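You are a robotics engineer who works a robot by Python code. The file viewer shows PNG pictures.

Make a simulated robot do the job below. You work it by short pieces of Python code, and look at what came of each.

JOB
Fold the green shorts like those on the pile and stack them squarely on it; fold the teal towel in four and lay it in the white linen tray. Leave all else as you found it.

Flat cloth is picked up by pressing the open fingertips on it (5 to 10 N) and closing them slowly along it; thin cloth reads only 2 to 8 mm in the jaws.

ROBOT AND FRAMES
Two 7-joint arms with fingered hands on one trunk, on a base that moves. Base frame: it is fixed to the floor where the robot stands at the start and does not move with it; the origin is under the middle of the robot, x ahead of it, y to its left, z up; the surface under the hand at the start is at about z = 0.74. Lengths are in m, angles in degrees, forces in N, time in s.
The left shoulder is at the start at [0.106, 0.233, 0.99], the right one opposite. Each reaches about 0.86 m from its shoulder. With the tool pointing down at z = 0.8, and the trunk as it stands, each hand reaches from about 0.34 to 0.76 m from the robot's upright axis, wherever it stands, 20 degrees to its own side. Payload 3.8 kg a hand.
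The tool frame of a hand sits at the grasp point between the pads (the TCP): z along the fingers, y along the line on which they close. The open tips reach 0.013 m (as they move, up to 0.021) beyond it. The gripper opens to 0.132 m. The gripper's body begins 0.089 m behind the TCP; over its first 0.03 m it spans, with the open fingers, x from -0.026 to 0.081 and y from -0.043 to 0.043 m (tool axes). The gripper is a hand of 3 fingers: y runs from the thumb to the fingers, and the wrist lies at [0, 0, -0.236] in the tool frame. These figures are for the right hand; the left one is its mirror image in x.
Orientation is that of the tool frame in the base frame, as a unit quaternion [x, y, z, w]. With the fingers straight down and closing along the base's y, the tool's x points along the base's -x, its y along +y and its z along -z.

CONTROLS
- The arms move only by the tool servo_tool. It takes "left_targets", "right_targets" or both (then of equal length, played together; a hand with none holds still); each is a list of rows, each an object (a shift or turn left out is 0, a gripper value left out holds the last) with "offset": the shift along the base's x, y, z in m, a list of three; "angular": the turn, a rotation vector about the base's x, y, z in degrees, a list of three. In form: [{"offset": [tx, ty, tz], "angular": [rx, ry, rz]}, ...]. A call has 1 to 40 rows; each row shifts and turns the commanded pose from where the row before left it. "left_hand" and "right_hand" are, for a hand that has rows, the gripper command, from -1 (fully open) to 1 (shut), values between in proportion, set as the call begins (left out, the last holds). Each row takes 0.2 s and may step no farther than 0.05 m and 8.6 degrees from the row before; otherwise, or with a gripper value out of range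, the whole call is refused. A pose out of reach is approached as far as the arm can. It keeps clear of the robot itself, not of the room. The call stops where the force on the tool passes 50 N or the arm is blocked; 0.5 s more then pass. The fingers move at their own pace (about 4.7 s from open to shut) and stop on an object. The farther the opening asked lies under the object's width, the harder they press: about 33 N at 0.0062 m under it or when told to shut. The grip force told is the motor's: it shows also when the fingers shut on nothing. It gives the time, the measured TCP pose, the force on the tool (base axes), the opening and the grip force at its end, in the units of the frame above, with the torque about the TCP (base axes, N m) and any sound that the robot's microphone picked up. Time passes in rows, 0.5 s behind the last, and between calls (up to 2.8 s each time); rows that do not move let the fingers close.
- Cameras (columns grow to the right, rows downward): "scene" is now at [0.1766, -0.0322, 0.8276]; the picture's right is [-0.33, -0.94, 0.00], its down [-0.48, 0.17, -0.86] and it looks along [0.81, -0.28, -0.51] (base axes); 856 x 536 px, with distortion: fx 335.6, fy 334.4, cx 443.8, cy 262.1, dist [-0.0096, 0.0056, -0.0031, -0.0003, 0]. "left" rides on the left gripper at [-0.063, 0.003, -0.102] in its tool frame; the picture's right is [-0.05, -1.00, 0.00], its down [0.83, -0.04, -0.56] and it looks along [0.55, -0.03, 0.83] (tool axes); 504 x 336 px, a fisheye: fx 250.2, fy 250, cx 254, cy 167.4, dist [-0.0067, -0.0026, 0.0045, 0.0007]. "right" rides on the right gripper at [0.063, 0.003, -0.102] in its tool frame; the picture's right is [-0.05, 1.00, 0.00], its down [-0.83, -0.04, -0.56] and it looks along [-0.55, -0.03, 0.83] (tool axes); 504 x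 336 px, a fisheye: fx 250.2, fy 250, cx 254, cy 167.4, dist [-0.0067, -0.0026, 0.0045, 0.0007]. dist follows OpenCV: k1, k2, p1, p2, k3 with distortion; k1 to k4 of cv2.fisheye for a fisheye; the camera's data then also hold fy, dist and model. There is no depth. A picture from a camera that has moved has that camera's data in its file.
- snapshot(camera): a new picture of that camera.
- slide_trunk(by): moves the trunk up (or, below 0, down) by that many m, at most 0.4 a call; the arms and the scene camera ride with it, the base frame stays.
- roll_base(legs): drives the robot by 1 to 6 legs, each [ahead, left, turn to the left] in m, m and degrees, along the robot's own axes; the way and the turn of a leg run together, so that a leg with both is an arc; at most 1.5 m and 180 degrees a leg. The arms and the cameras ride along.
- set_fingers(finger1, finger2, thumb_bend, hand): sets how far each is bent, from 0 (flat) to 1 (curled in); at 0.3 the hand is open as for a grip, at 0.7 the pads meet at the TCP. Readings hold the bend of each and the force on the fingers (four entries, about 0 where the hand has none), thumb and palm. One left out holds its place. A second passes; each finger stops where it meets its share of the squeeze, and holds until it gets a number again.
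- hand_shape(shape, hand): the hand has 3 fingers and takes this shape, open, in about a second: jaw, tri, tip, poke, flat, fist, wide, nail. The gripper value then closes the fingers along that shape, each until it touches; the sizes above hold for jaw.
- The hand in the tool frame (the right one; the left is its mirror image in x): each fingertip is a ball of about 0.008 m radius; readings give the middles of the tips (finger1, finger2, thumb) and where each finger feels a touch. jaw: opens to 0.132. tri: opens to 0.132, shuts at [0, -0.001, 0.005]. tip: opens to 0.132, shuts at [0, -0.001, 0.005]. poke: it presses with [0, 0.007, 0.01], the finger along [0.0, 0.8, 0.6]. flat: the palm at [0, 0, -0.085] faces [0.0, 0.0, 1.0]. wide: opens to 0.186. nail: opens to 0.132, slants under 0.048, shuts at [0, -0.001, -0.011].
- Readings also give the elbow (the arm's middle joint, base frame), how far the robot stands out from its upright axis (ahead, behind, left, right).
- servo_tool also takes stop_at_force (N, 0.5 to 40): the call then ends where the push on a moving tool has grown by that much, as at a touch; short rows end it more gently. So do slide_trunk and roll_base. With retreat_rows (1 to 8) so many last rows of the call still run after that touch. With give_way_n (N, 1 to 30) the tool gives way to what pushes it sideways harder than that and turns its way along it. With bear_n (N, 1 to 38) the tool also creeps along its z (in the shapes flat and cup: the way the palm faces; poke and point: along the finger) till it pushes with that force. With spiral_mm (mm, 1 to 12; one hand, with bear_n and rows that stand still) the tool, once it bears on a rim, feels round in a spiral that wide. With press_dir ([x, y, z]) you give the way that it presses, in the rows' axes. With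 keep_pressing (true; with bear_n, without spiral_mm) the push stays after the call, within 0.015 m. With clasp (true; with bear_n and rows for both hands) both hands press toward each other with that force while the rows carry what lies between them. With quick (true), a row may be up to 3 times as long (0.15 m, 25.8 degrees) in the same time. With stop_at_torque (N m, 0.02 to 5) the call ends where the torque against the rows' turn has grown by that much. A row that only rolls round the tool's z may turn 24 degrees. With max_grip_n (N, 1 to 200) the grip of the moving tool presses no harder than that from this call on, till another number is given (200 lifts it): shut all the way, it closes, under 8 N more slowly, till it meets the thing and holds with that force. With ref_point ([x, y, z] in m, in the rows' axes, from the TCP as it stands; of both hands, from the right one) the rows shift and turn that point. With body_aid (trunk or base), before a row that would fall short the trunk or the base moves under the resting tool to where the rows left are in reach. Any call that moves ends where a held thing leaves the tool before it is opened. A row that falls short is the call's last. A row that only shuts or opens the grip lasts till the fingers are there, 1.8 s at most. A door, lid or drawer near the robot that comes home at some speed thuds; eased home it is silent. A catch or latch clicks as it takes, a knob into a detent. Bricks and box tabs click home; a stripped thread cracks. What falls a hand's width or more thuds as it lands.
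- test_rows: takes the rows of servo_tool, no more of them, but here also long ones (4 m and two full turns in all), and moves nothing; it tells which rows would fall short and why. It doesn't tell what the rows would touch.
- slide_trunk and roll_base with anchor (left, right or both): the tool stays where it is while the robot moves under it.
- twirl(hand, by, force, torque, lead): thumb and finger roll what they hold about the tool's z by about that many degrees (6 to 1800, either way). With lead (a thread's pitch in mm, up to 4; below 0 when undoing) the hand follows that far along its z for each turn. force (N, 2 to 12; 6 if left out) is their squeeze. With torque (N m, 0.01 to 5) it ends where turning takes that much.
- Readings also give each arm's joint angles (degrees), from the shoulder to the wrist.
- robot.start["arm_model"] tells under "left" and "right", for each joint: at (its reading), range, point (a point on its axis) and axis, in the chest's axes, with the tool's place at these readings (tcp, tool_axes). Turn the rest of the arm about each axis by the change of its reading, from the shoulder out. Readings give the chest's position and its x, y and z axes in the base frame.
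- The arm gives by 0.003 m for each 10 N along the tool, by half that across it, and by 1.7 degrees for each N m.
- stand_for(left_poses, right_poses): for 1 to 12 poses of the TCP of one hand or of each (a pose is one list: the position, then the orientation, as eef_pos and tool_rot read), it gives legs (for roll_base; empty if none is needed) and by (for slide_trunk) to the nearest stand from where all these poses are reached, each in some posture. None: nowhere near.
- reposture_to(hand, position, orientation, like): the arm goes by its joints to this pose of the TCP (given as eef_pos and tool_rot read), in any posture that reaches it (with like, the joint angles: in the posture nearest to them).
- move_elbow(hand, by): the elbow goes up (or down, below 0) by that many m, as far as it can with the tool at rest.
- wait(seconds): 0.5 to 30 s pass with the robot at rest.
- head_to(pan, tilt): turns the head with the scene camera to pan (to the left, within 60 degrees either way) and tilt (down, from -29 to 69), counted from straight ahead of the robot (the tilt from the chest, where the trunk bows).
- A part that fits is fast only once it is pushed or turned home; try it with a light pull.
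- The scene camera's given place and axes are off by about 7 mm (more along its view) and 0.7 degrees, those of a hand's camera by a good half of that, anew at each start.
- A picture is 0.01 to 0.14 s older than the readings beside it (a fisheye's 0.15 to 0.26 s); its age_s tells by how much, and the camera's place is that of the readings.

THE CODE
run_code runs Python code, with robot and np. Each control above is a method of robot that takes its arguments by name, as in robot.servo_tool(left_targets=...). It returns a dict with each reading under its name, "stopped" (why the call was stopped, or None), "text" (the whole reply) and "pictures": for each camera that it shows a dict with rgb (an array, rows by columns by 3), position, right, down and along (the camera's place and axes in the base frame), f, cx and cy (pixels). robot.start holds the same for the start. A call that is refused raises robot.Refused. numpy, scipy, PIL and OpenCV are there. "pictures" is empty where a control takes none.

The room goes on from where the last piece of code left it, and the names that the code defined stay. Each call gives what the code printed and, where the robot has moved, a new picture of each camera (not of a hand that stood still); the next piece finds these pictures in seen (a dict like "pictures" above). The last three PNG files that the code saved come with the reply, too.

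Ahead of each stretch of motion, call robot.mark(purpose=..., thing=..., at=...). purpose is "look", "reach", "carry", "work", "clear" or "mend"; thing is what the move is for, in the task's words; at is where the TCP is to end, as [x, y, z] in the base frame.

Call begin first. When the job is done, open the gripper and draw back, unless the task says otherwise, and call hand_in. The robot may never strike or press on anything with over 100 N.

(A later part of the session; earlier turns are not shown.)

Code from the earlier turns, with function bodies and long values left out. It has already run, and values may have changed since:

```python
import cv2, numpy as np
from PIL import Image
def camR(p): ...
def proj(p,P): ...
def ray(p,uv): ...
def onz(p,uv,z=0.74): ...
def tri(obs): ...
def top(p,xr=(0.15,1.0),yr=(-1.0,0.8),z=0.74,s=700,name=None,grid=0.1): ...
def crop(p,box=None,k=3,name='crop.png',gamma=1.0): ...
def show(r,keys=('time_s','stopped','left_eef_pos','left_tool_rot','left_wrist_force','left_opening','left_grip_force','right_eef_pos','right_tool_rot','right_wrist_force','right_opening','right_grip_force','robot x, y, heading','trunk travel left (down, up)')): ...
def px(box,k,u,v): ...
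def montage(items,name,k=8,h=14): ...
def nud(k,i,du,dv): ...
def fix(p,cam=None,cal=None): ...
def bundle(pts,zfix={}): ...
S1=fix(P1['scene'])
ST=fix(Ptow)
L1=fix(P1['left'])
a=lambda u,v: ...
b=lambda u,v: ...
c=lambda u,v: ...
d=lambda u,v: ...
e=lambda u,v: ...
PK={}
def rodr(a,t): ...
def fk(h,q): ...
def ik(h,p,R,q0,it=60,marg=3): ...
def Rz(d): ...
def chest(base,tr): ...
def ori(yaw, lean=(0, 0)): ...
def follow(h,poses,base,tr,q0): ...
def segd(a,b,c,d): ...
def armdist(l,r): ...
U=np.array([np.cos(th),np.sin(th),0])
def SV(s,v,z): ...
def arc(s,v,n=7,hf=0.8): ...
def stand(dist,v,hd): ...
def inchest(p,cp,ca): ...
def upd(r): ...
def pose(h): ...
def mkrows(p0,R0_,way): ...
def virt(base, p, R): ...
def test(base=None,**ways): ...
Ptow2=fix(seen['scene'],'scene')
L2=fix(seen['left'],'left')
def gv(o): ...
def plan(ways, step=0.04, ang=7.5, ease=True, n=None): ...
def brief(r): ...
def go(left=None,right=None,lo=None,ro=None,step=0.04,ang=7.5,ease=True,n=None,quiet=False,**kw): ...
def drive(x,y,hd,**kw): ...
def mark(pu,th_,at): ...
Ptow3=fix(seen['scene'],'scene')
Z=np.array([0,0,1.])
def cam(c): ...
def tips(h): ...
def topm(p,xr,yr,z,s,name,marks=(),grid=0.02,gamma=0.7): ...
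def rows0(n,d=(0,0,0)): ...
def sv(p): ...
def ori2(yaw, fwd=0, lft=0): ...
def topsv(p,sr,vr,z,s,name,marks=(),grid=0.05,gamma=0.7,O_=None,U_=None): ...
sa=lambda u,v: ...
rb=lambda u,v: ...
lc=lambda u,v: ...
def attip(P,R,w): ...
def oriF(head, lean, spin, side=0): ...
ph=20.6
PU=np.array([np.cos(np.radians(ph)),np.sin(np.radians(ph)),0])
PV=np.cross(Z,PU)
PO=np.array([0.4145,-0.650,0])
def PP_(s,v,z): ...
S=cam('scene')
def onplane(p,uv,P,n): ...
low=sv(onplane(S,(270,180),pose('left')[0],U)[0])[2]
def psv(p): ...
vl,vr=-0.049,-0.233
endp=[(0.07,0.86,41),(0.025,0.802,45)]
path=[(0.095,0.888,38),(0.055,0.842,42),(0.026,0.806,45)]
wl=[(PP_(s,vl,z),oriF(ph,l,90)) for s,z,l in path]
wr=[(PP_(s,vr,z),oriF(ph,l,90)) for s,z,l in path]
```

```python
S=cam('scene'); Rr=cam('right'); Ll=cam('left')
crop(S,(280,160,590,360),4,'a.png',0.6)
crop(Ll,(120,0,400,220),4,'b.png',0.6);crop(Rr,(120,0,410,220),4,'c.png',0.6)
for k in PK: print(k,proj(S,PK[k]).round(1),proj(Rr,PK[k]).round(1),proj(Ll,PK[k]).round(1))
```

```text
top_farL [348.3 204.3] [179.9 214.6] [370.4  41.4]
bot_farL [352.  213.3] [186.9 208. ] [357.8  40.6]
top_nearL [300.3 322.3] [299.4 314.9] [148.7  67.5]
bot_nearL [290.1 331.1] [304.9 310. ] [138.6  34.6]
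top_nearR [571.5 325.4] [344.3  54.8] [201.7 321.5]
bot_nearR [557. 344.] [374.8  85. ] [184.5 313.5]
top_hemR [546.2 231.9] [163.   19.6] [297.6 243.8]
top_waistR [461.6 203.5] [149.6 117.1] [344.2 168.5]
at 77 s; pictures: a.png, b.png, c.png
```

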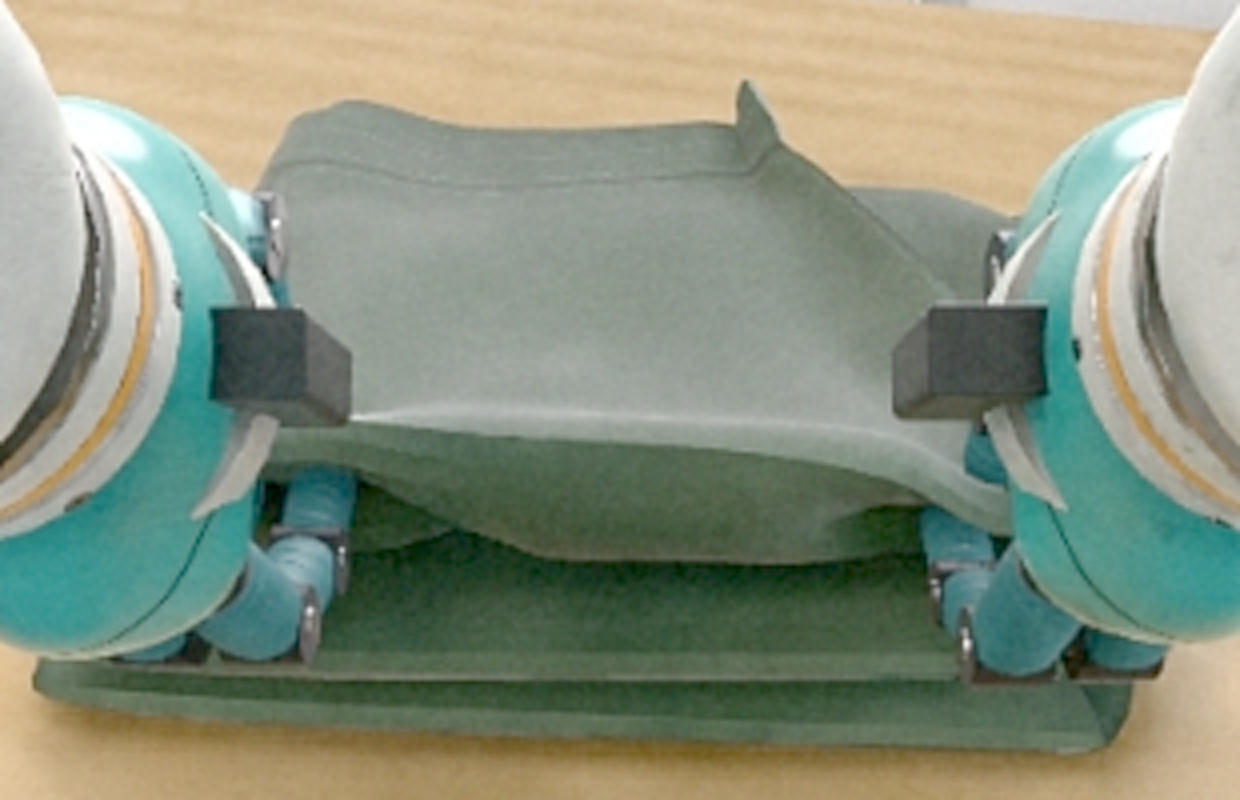

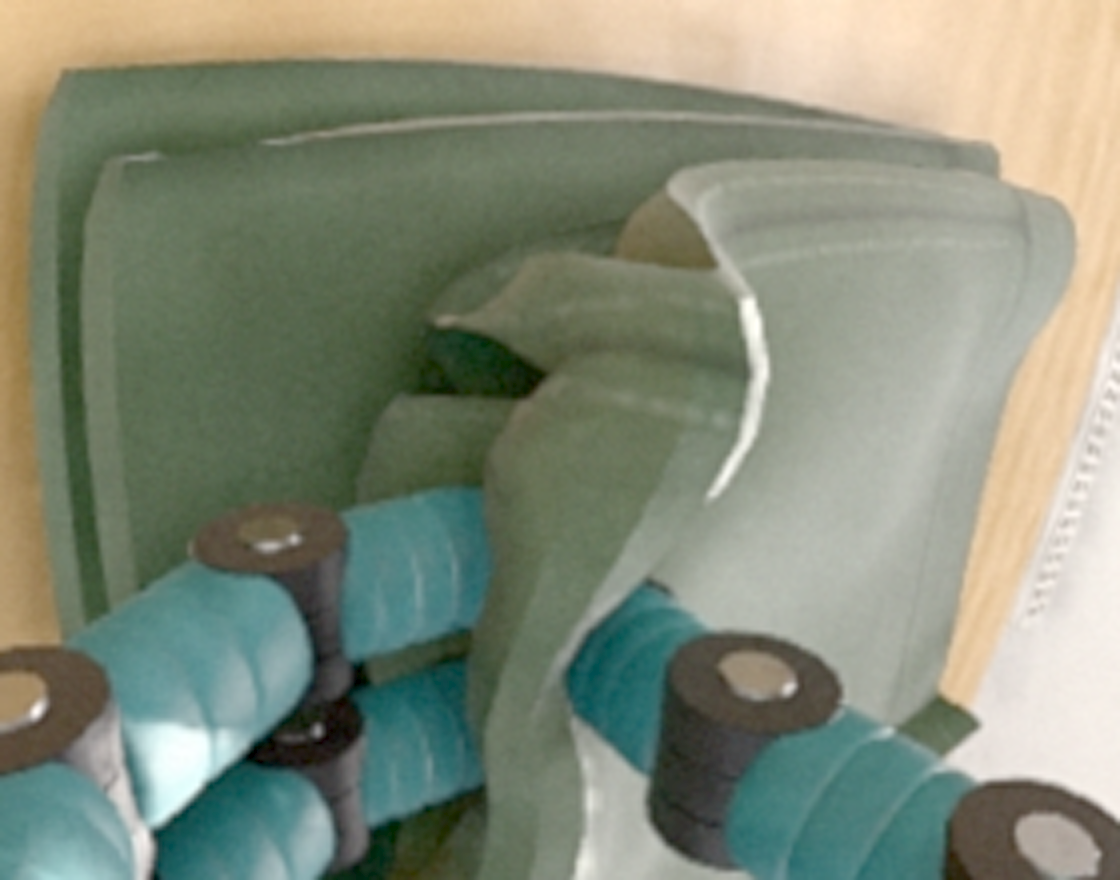

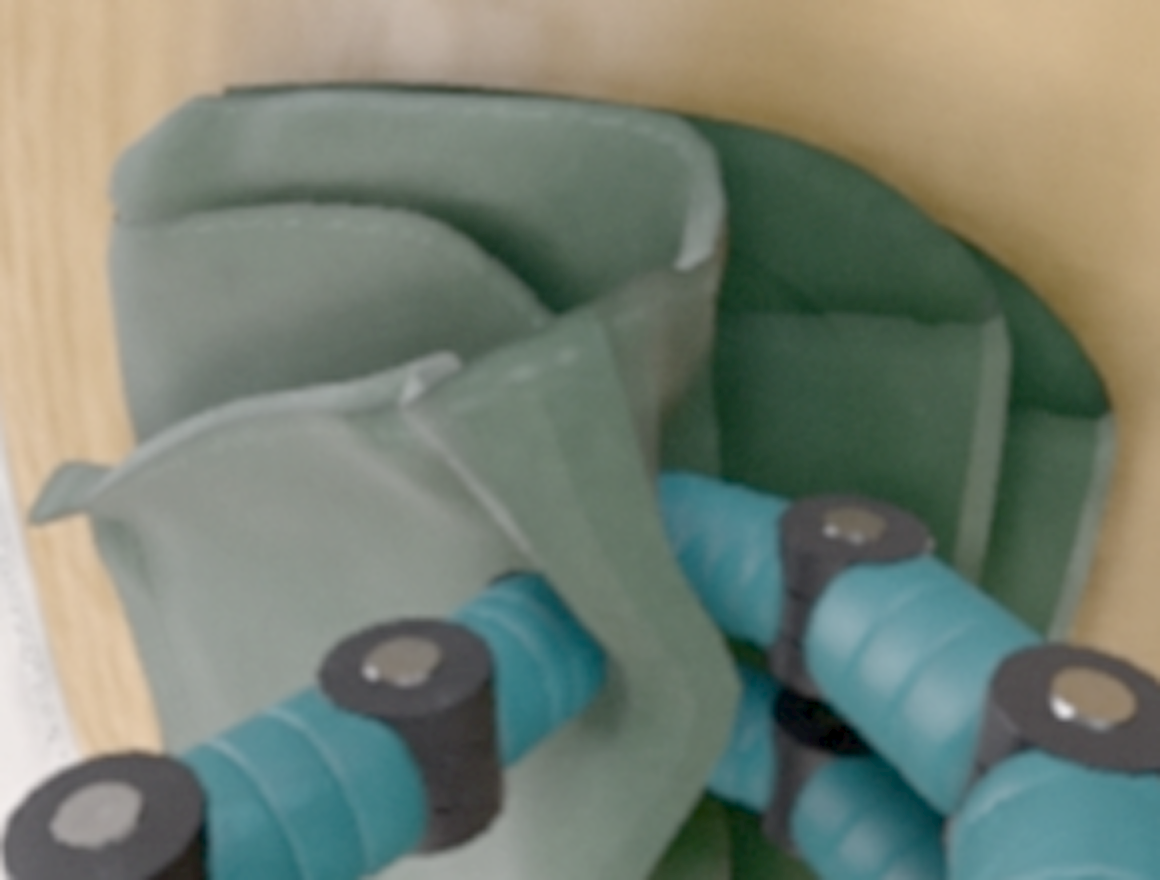

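```python
for uv in ((410,192),(355,188),(505,207)): print(psv(onz(S,uv,0.788)[0]))
def both(path,vl,vr,F=PP_,hd=ph): return dict(left=[(F(s,vl,z),oriF(hd,l,90)) for s,z,l in path],right=[(F(s,vr,z),oriF(hd,l,90)) for s,z,l in path])
w2=both([(-0.005,0.803,38),(-0.04,0.81,30),(-0.05,0.86,20)],vl,vr)
print(test(**w2))
mark("clear","green shorts",PP_(-0.05,vl,0.86))
r=go(**both([(0.019,0.803,44)],vl,vr),n=2,quiet=True)
r=go(**both([(0.014,0.804,43)],vl,vr),n=6,lo=0.032,ro=0.032)
```

```text
[ 0.2664 -0.0961  0.788 ]
[ 0.2803 -0.0051  0.788 ]
[ 0.216  -0.2414  0.788 ]
every row is in reach
left fingertips at the last pose, as now bent (base frame): [[0.374, -0.704, 0.855], [0.384, -0.726, 0.855], [0.395, -0.709, 0.862]]
right fingertips at the last pose, as now bent (base frame): [[0.438, -0.903, 0.85], [0.429, -0.88, 0.85], [0.447, -0.886, 0.859]]
t 79.4 stopped None base [0.0576, -0.9391, 20.8]
  left [0.4453, -0.691, 0.8036] [0.766, -0.529, 0.208, -0.301] F [0.0, 0.0, 0.0] open 0.0333 grip 0.0 ff [0.0, 0.0, 0.0, 0.0, 0.0, 0.1] q [79.6, 44.5, -96.7, 124.3, -161.9, 85.2, 112.5]
  right [0.5092, -0.8634, 0.8039] [0.767, -0.528, 0.205, -0.301] F [0.1, -0.2, -0.2] open 0.0316 grip 0.1 ff [0.1, 0.0, 0.1, 0.0, 0.1, 0.0] q [78.6, 43.5, -95.3, 123.9, -162.0, 85.7, 111.1]
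   ["left joints allow a turn about the tool's z of: [340.0, -70.0]", "right joints allow a turn about the tool's z of: [60.0, -340.0]"]
at 79 s; pictures: scene, right, left
```

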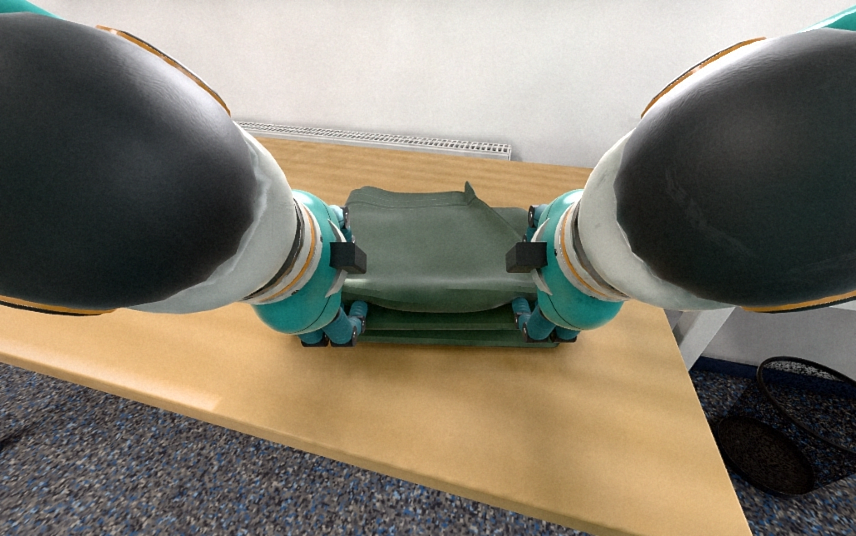

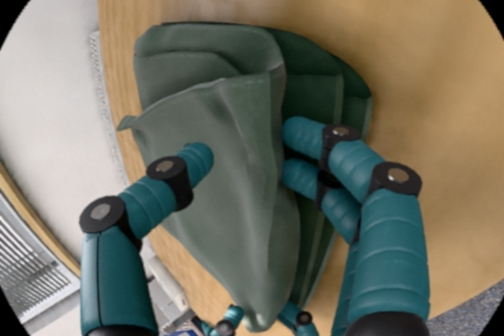

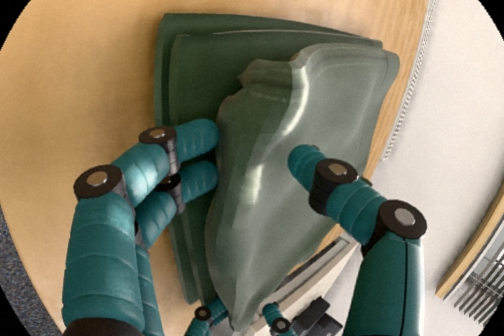

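```python
wl=[(PP_(-0.008,vl,0.806),oriF(ph,39,90)),(PP_(-0.03,vl,0.818),oriF(ph,34,90)),(PP_(-0.03,vl+0.03,0.87),oriF(ph,22,90)),(PP_(0.0,vl+0.10,0.93),oriF(ph,8,90))]
wr=[(PP_(-0.008,vr,0.806),oriF(ph,39,90)),(PP_(-0.03,vr,0.818),oriF(ph,34,90)),(PP_(-0.03,vr-0.01,0.87),oriF(ph,22,90)),(PP_(0.05,vr-0.06,0.92),oriF(ph,8,70))]
print(test(left=wl,right=wr))
r=go(left=wl,right=wr,step=0.025,ang=6)
```

```text
every row is in reach
left fingertips at the last pose, as now bent (base frame): [[0.37, -0.599, 0.922], [0.378, -0.622, 0.922], [0.42, -0.593, 0.93]]
right fingertips at the last pose, as now bent (base frame): [[0.542, -0.918, 0.91], [0.542, -0.895, 0.912], [0.59, -0.906, 0.919]]
t 82.0 stopped None base [0.0576, -0.9391, 20.8]
  left [0.3961, -0.6025, 0.9305] [0.82, -0.569, 0.042, -0.054] F [-0.1, -0.3, -0.2] open 0.0331 grip 0.0 ff [0.0, 0.0, 0.0, 0.0, 0.0, 0.0] q [94.4, 71.1, -80.4, 120.8, -94.1, 76.3, 71.4]
  right [0.5647, -0.9071, 0.9203] [0.708, -0.703, 0.029, -0.063] F [-0.1, 0.1, 0.0] open 0.0316 grip 0.1 ff [0.1, 0.0, 0.0, 0.1, 0.0, 0.1] q [90.3, 57.8, -73.4, 107.1, -97.7, 82.3, 89.6]
   ["left joints allow a turn about the tool's z of: [240.0, -100.0]", "right joints allow a turn about the tool's z of: [80.0, -260.0]"]
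at 82 s; pictures: scene, right, left
```

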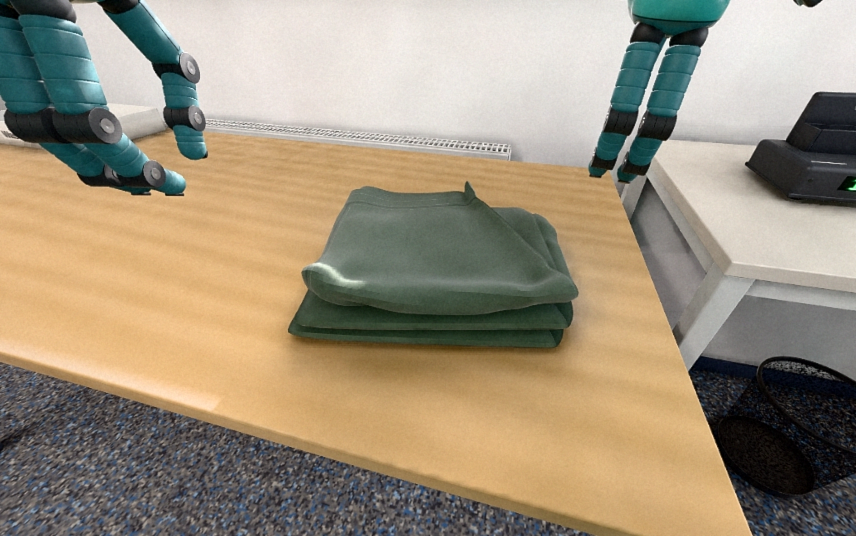

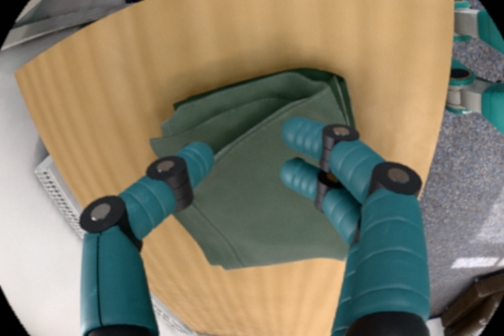

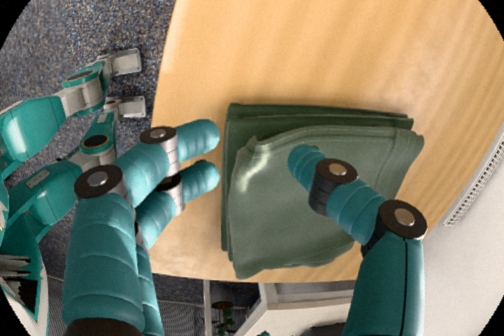

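```python
S=cam('scene'); Rr=cam('right'); Ll=cam('left')
crop(S,(280,165,590,360),4,'a.png',0.6)
crop(Ll,(200,85,440,290),4,'b.png',0.6)
im=np.hstack([topsv(p,(-0.05,0.32),(-0.36,0.05),0.79,1300,None,O_=PO,U_=PU) for p in (S,Rr,Ll)]); Image.fromarray(im).save('c.png')
X,er=tri([(S,(467,180)),(Rr,(150,139))]); print(psv(X),er)
```

```text
[ 0.2541 -0.2265  0.784 ] [0.04859307109035589, 0.04859307109035603]
at 82 s; pictures: a.png, b.png, c.png
```

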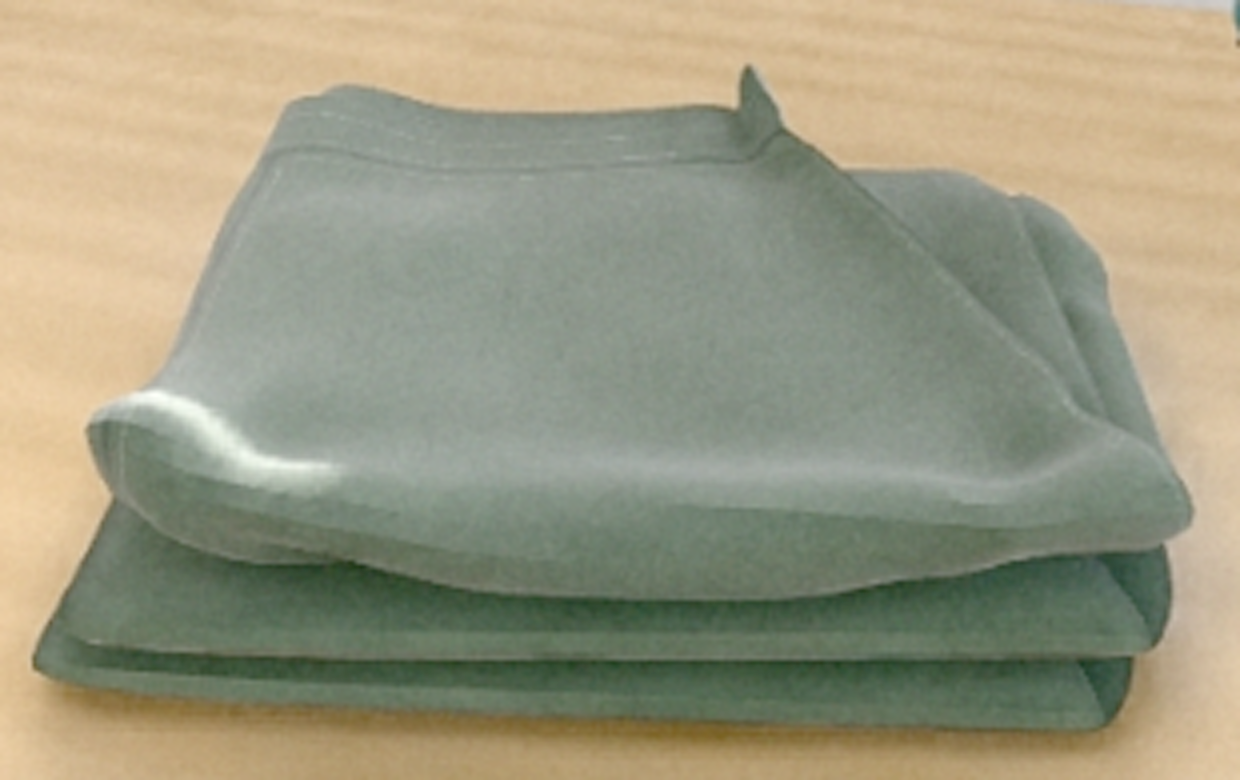

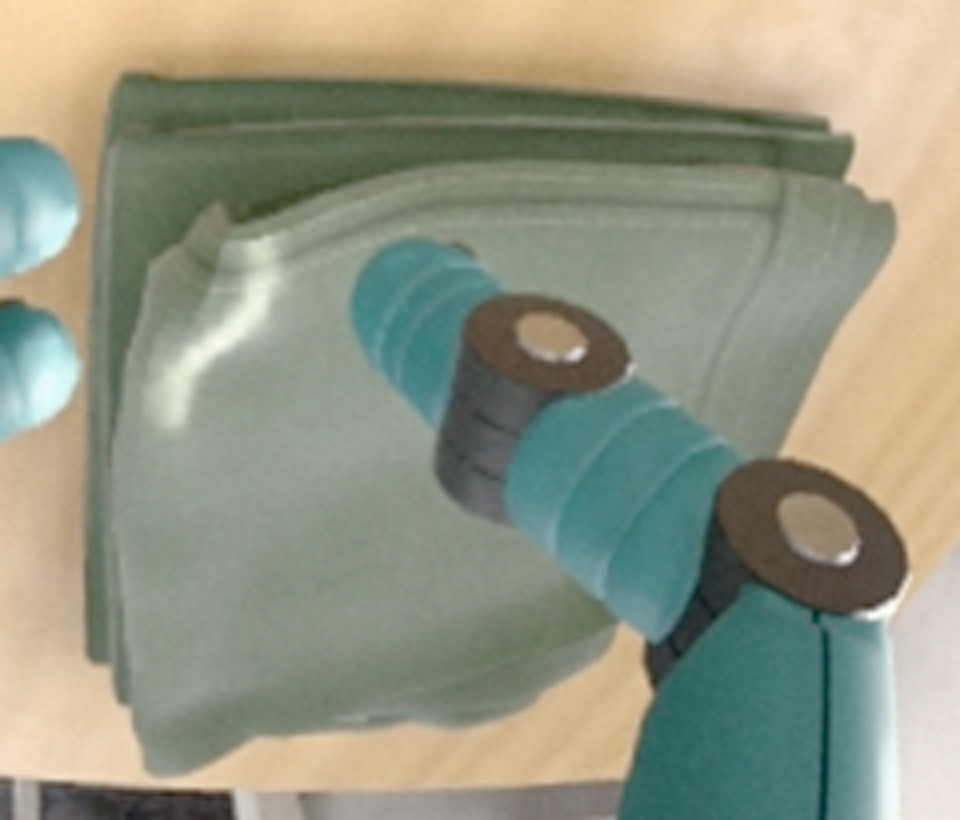

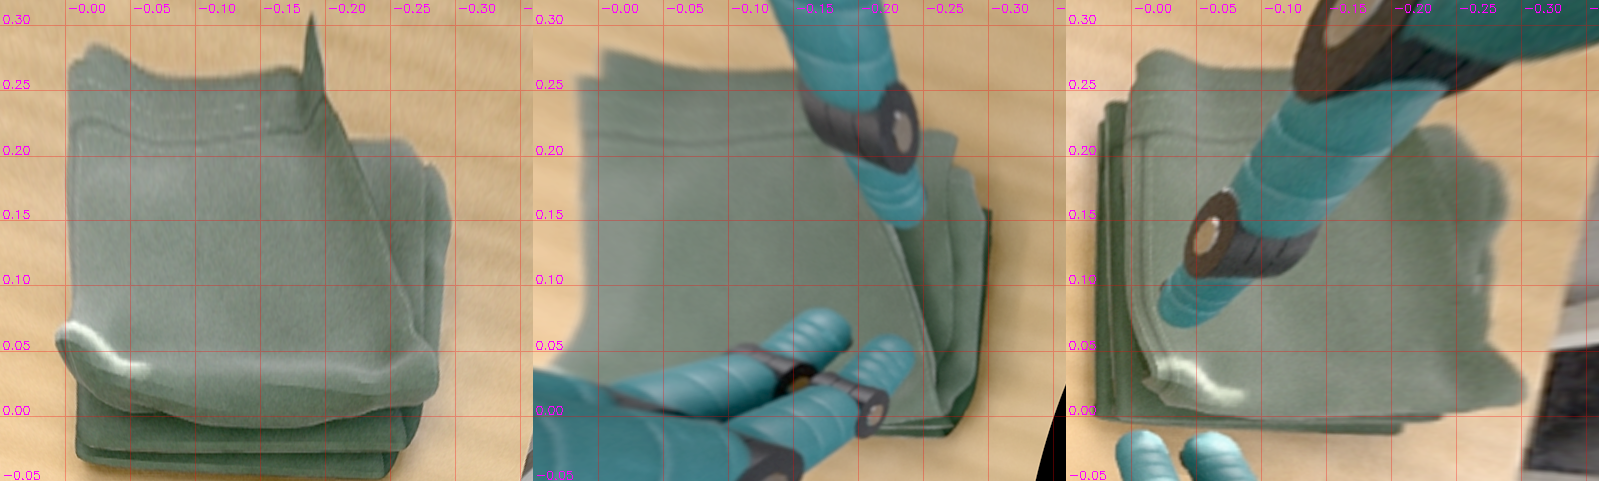

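```python
RL=oriF(ph,5,90); RR=oriF(ph,25,70)
wl=[(PP_(0.03,-0.02,0.87),RL),(PP_(0.04,-0.032,0.828),RL)]
wr=[(PP_(0.2,-0.17,0.87),oriF(ph,20,70)),(PP_(0.243,-0.145,0.815),RR)]
wl2=[(PP_(0.034,-0.028,0.810),RL),(PP_(0.026,-0.022,0.801),RL),(PP_(0.022,-0.019,0.798),RL)]
wr2=[(PP_(0.243,-0.158,0.806),RR),(PP_(0.243,-0.178,0.802),RR),(PP_(0.243,-0.190,0.796),RR)]
print(test(left=wl+wl2,right=wr+wr2))
mark("work","green shorts",wr2[-1][0])
r=go(left=wl,right=wr,lo=0.002,ro=0.002,step=0.03)
r=go(left=wl2,right=wr2,step=0.008,stop_at_force=6)
```

```text
every row is in reach
left fingertips at the last pose, as now bent (base frame): [[0.416, -0.657, 0.791], [0.424, -0.679, 0.79], [0.466, -0.651, 0.796]]
right fingertips at the last pose, as now bent (base frame): [[0.69, -0.753, 0.779], [0.688, -0.729, 0.783], [0.733, -0.742, 0.802]]
t 84.8 stopped None base [0.0576, -0.9391, 20.8]
  left [0.4629, -0.6662, 0.827] [0.821, -0.57, 0.021, -0.036] F [-0.2, -0.1, -0.1] open 0.0 grip 3.1 ff [0.0, 0.0, 0.1, 0.0, 0.1, 0.0] q [89.4, 48.4, -85.9, 100.4, -101.0, 72.3, 73.2]
  right [0.6937, -0.7006, 0.815] [0.694, -0.686, 0.092, -0.197] F [-0.2, 0.1, 0.2] open 0.0 grip 2.9 ff [0.0, 0.0, 0.0, 0.0, 0.0, 0.0] q [90.9, 13.8, -79.4, 41.4, -115.2, 60.3, 73.9]
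   ["left joints allow a turn about the tool's z of: [240.0, -100.0]", "right joints allow a turn about the tool's z of: [100.0, -250.0]"]
t 87.3 stopped None base [0.0576, -0.9391, 20.8]
  left [0.442, -0.6605, 0.7984] [0.822, -0.567, 0.025, -0.038] F [0.6, -0.3, 0.5] open 0.0 grip 32.8 ff [0.0, 0.0, 0.0, 0.0, 0.1, 0.0] q [85.9, 50.1, -87.4, 103.8, -105.5, 69.7, 75.9]
  right [0.7086, -0.7423, 0.7955] [0.694, -0.686, 0.093, -0.198] F [-0.1, 0.2, 0.1] open 0.0 grip 32.7 ff [0.0, 0.0, 0.1, 0.0, 0.0, 0.0] q [87.6, 20.6, -80.3, 48.7, -116.6, 58.4, 75.1]
   ["left joints allow a turn about the tool's z of: [250.0, -100.0]", "right joints allow a turn about the tool's z of: [100.0, -250.0]"]
at 87 s; pictures: scene, right, left
```

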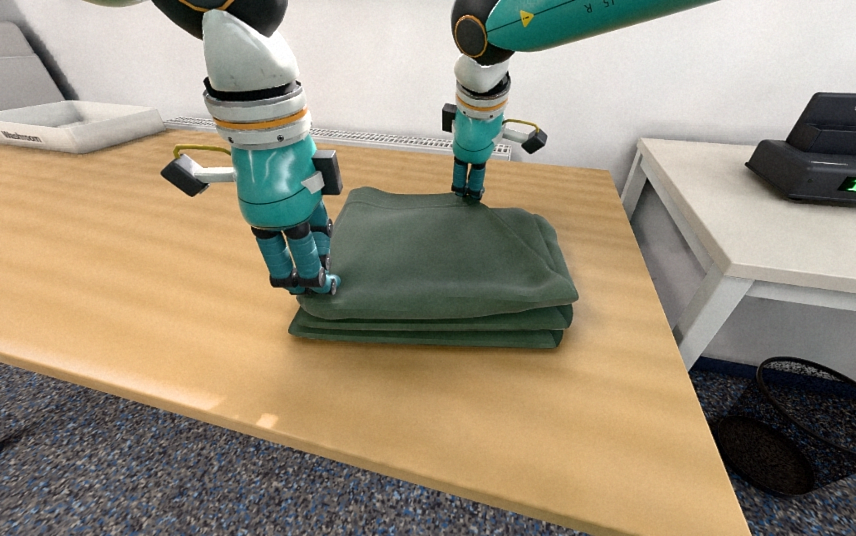

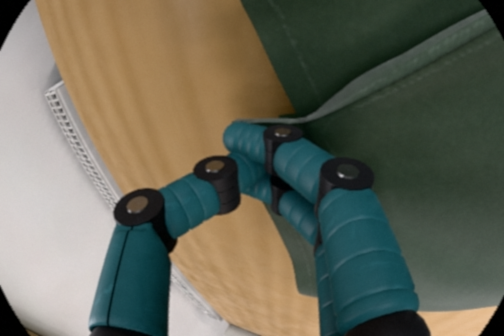

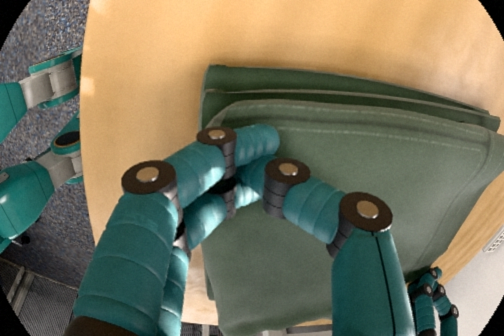

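```python
rw=rows0(4,(0,0,-0.003))
r=upd(robot.servo_tool(left_targets=rw,right_targets=rw,stop_at_force=3)); brief(r)
mark("clear","green shorts",PP_(0.03,0.03,0.95))
pl,pr=pose('left')[0],pose('right')[0]
r=go(left=[(pl+0.04*Z,RL),(PP_(0.03,0.04,0.95),oriF(ph,5,70))],right=[(pr+0.04*Z,RR),(PP_(0.06,-0.32,0.95),oriF(ph,5,70))],lo=0.05,ro=0.05)
```

```text
t 88.9 stopped stopped in row 4 (left hand): the force on the tool changed by as much as was asked; the commanded pose now lies on the row's line, as far along as the tool got base [0.0576, -0.9391, 20.8]
  left [0.4425, -0.6596, 0.79] [0.822, -0.567, 0.025, -0.038] F [0.5, 0.1, 2.0] open 0.0 grip 32.9 ff [0.0, 0.1, 0.0, 0.0, 0.1, 0.1] q [85.1, 49.5, -87.7, 102.9, -106.3, 69.1, 75.7]
  right [0.7081, -0.7421, 0.7861] [0.693, -0.687, 0.093, -0.198] F [0.0, -0.2, 1.0] open 0.0 grip 33.7 ff [0.0, 0.0, 0.0, 0.0, 0.1, 0.1] q [86.9, 19.6, -80.5, 47.1, -116.8, 57.4, 74.7]
   ["left joints allow a turn about the tool's z of: [250.0, -100.0]", "right joints allow a turn about the tool's z of: [100.0, -250.0]", "stopped in row 4 (left hand): the force on the tool changed by as much as was asked; the commanded pose now lies on the row's line, as far along as the tool got"]
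t 91.3 stopped None base [0.0576, -0.9391, 20.8]
  left [0.4284, -0.602, 0.9495] [0.712, -0.701, 0.018, -0.038] F [0.1, -0.3, -0.2] open 0.0496 grip 0.2 ff [0.0, 0.0, 0.0, 0.0, 0.0, 0.0] q [96.9, 66.2, -79.1, 110.6, -88.3, 80.3, 45.9]
  right [0.5833, -0.9281, 0.9504] [0.711, -0.701, 0.016, -0.042] F [0.2, 0.1, -0.1] open 0.0502 grip 0.2 ff [0.0, 0.0, 0.0, 0.0, 0.0, 0.1] q [90.1, 60.4, -68.7, 103.0, -92.3, 86.9, 82.0]
   ["left joints allow a turn about the tool's z of: [210.0, -120.0]", "right joints allow a turn about the tool's z of: [90.0, -250.0]"]
at 91 s; pictures: scene, right, left
```

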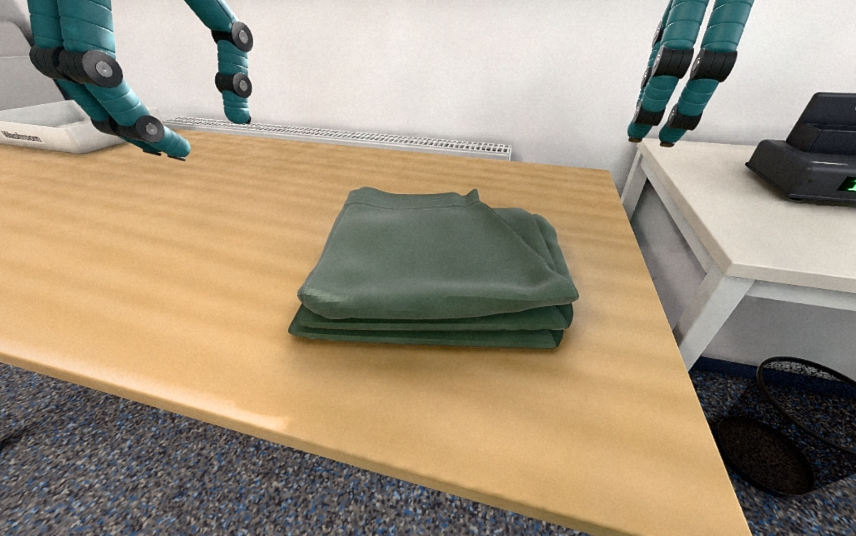

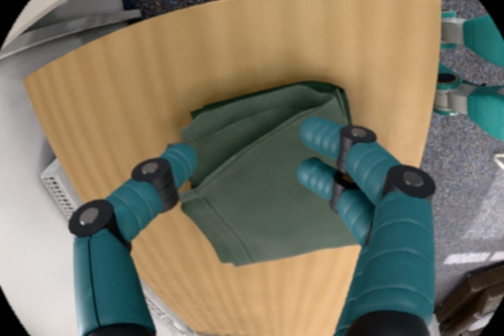

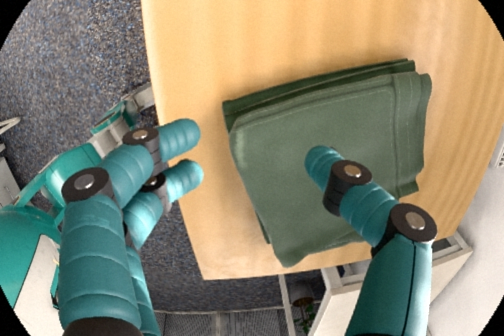

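```python
crop(Ptow3,(0,35,270,210),4,'a.png',0.7)
crop(Ptow2,(295,35,520,180),5,'b.png',0.7)
crop(L2,(0,20,140,180),6,'c.png',0.9)
```

```text
at 91 s; pictures: a.png, b.png, c.png
```

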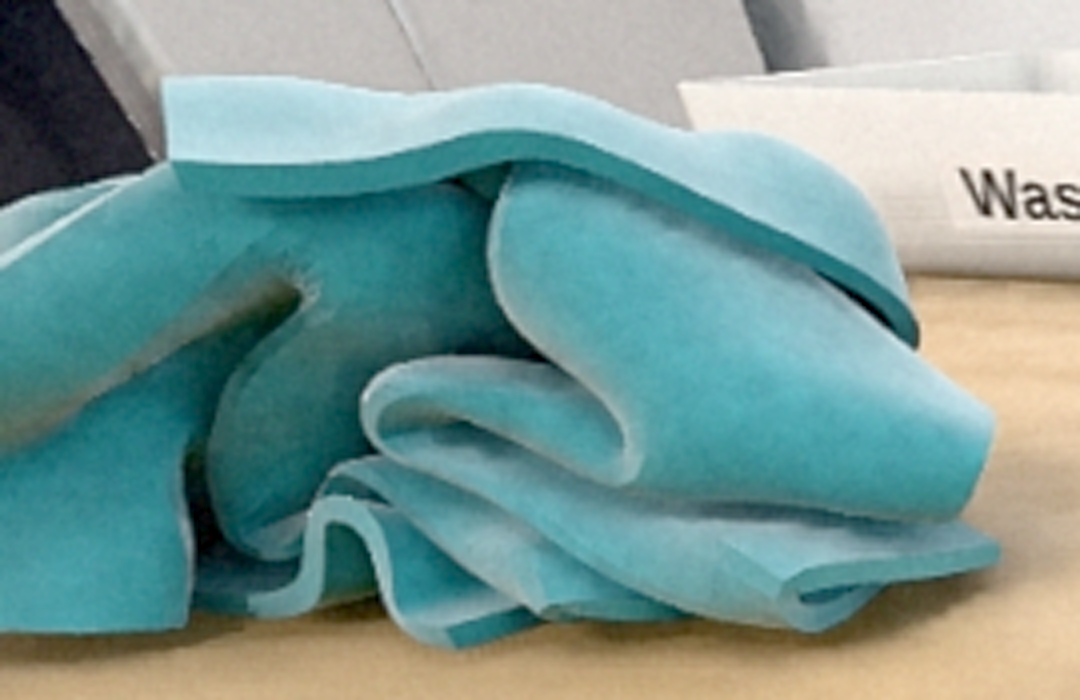

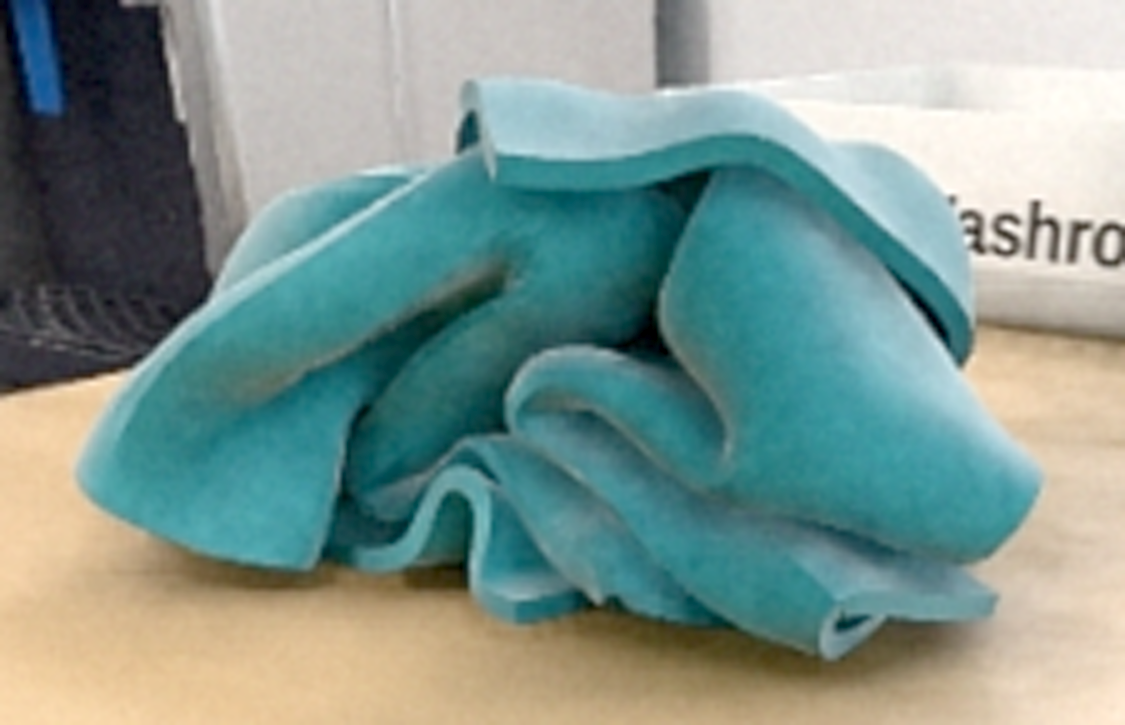

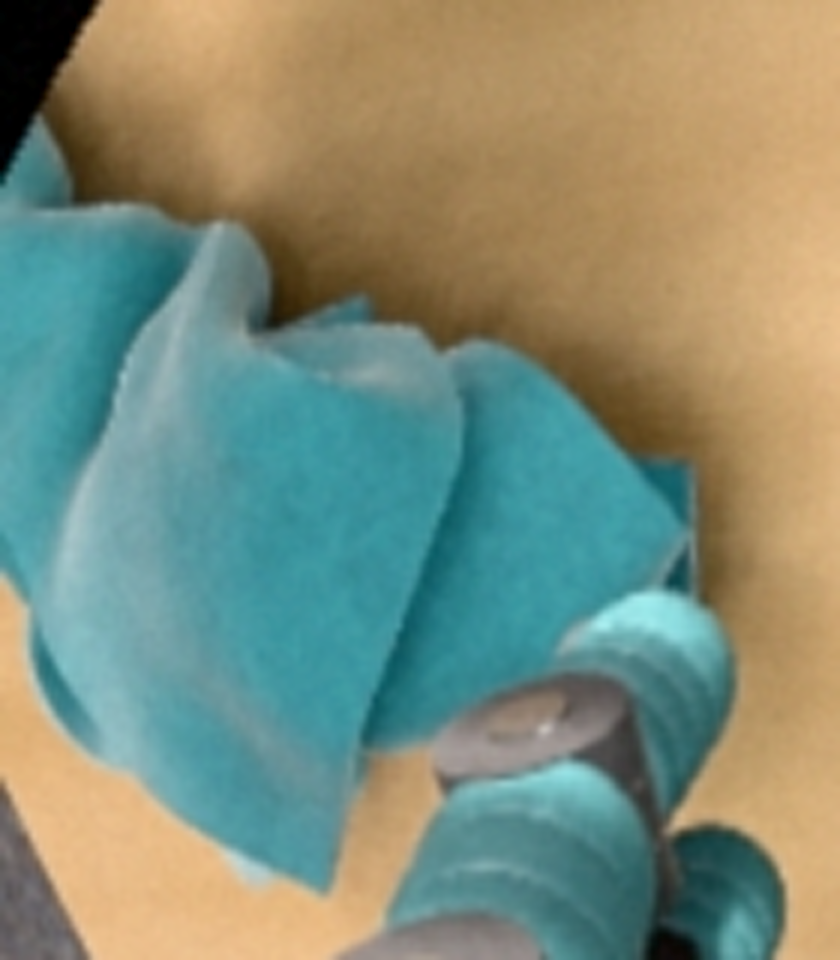

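```python
t3=lambda u,v: px((0,35),4,u,v); t2=lambda u,v: px((295,35),5,u,v); l2=lambda u,v: px((0,20),6,u,v); t1=lambda u,v: px((310,210),6,u,v); l1=lambda u,v: px((30,0),7,u,v)
TK={}
for n,o in (('topcorner',[(Ptow3,t3(168,162)),(Ptow2,t2(492,155)),(L2,l2(328,890)),(ST,t1(503,465)),(L1,l1(602,770))]),
            ('right tip',[(Ptow3,t3(1000,540)),(Ptow2,t2(998,595)),(L2,l2(693,462)),(ST,t1(948,718))]),
            ('right near',[(Ptow3,t3(783,580)),(Ptow2,t2(835,603)),(ST,t1(795,810)),(L1,l1(912,633))]),
            ('front',[(Ptow3,t3(448,628)),(Ptow2,t2(517,600)),(ST,t1(525,722))]),
            ('edge end',[(Ptow3,t3(918,335)),(ST,t1(930,470)),(L2,l2(460,400))]),
            ('farleft',[(ST,t1(543,92)),(L1,l1(133,133))]),
            ('lobe',[(Ptow2,t2(78,470)),(ST,t1(130,570)),(L1,l1(478,818))])):
    X,er=tri(o); TK[n]=X; print(n,X,sv(X),np.round(er,4))
tb=lambda u,v: px((400,130),5,u,v)
for n,o in (('tray nearL top',[(ST,tb(105,222)),(Ptow3,(169,55))]),('tray nearR top',[(ST,tb(893,432)),(Ptow3,(390,62))]),('tray farR top',[(ST,tb(1040,220)),(Ptow3,(419,50)),(S1,(188,216))]),('tray farL top',[(ST,tb(375,87)),(Ptow3,(261,47))])):
    X,er=tri(o); TK[n]=X; print(n,X,sv(X),np.round(er,4))
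```

```text
topcorner [0.3647 0.2799 0.8163] [0.042  0.519  0.8163] [0.0011 0.0011 0.0013 0.0011 0.0012]
right tip [0.4193 0.2153 0.7495] [0.0893 0.4489 0.7495] [0.001  0.0006 0.0014 0.0011]
right near [0.3763 0.2197 0.7574] [0.047  0.4579 0.7574] [0.0009 0.0006 0.0014 0.0014]
front [0.3638 0.2811 0.7482] [0.0412 0.5203 0.7482] [0.0006 0.0003 0.0005]
edge end [0.4455 0.2425 0.7814] [0.1183 0.4731 0.7814] [0.0007 0.0013 0.0008]
farleft [0.5444 0.4594 0.7513] [0.2401 0.6781 0.7513] [0.0009 0.0009]
lobe [0.3306 0.3609 0.7633] [0.0168 0.6032 0.7633] [0.0005 0.0021 0.0025]
tray nearL top [0.6558 0.5099 0.8035] [0.3562 0.7163 0.8035] [0.0003 0.0003]
tray nearR top [0.69   0.197  0.8016] [0.3565 0.4015 0.8016] [0.0009 0.0009]
tray farR top [0.9072 0.2211 0.8032] [0.575  0.402  0.8032] [0.0011 0.0007 0.0009]
tray farL top [0.8822 0.5353 0.8021] [0.584  0.717  0.8021] [0.0018 0.0018]
at 91 s; pictures: none, as the robot has not moved
```

```python
mark("reach","teal towel",TK['topcorner'])
r=drive(*stand(0.36,0.46,6.2))
```

```text
t 101.5 stopped None base [-0.1147, 0.1688, 5.4]
  left [0.3287, 0.3981, 0.9494] [-0.612, 0.79, -0.022, 0.036] F [-0.1, -0.2, -0.2] open 0.0496 grip 0.0 ff [0.1, 0.0, 0.0, 0.0, 0.1, 0.0] q [96.9, 66.2, -79.1, 110.7, -88.4, 80.3, 46.0]
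  right [0.3926, 0.0427, 0.95] [-0.612, 0.79, -0.021, 0.039] F [0.0, -0.2, -0.2] open 0.0502 grip 0.0 ff [0.0, 0.1, 0.0, 0.0, 0.0, 0.0] q [90.2, 60.3, -68.8, 102.8, -92.3, 86.9, 81.9]
at 102 s; pictures: scene, right, left
```

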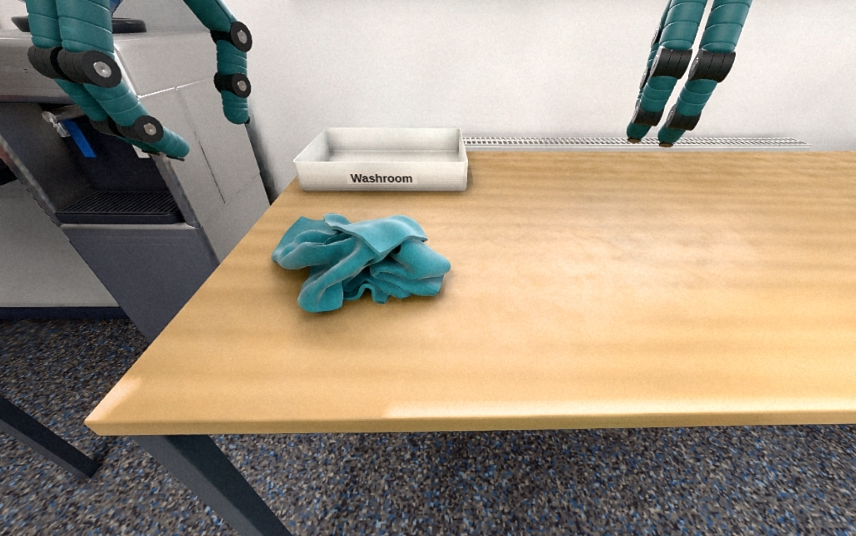

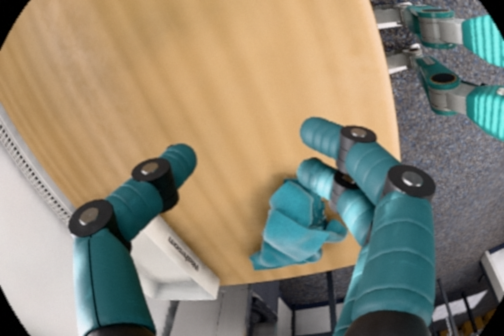

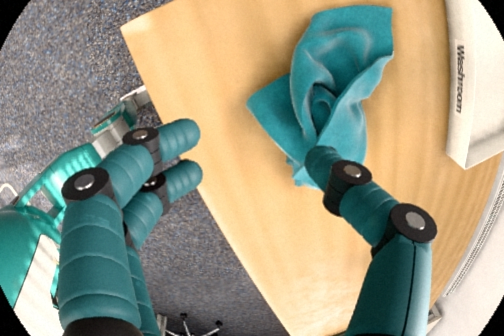

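```python
S=cam('scene'); Rr=cam('right'); Ll=cam('left')
crop(S,(260,200,465,325),6,'a.png',0.7)
crop(Ll,(235,0,410,200),5,'b.png',0.8)
crop(Rr,(240,170,360,280),8,'c.png',0.8)
for k in ('topcorner','right tip','front','lobe','farleft'): print(k,proj(S,TK[k]).round(1),proj(Ll,TK[k]).round(1),proj(Rr,TK[k]).round(1))
```

```text
topcorner [379.1 253.3] [290.9 179.6] [325.4 229.2]
right tip [444.1 274.4] [320.8 179.9] [279.9 175.2]
front [384.1 301.2] [280.3 150.7] [321.1 198.2]
lobe [303.1 306.8] [245.4 106.2] [344.4 230.5]
farleft [301.3 216.7] [392.4   8.5] [251.4 266.1]
at 102 s; pictures: a.png, b.png, c.png
```

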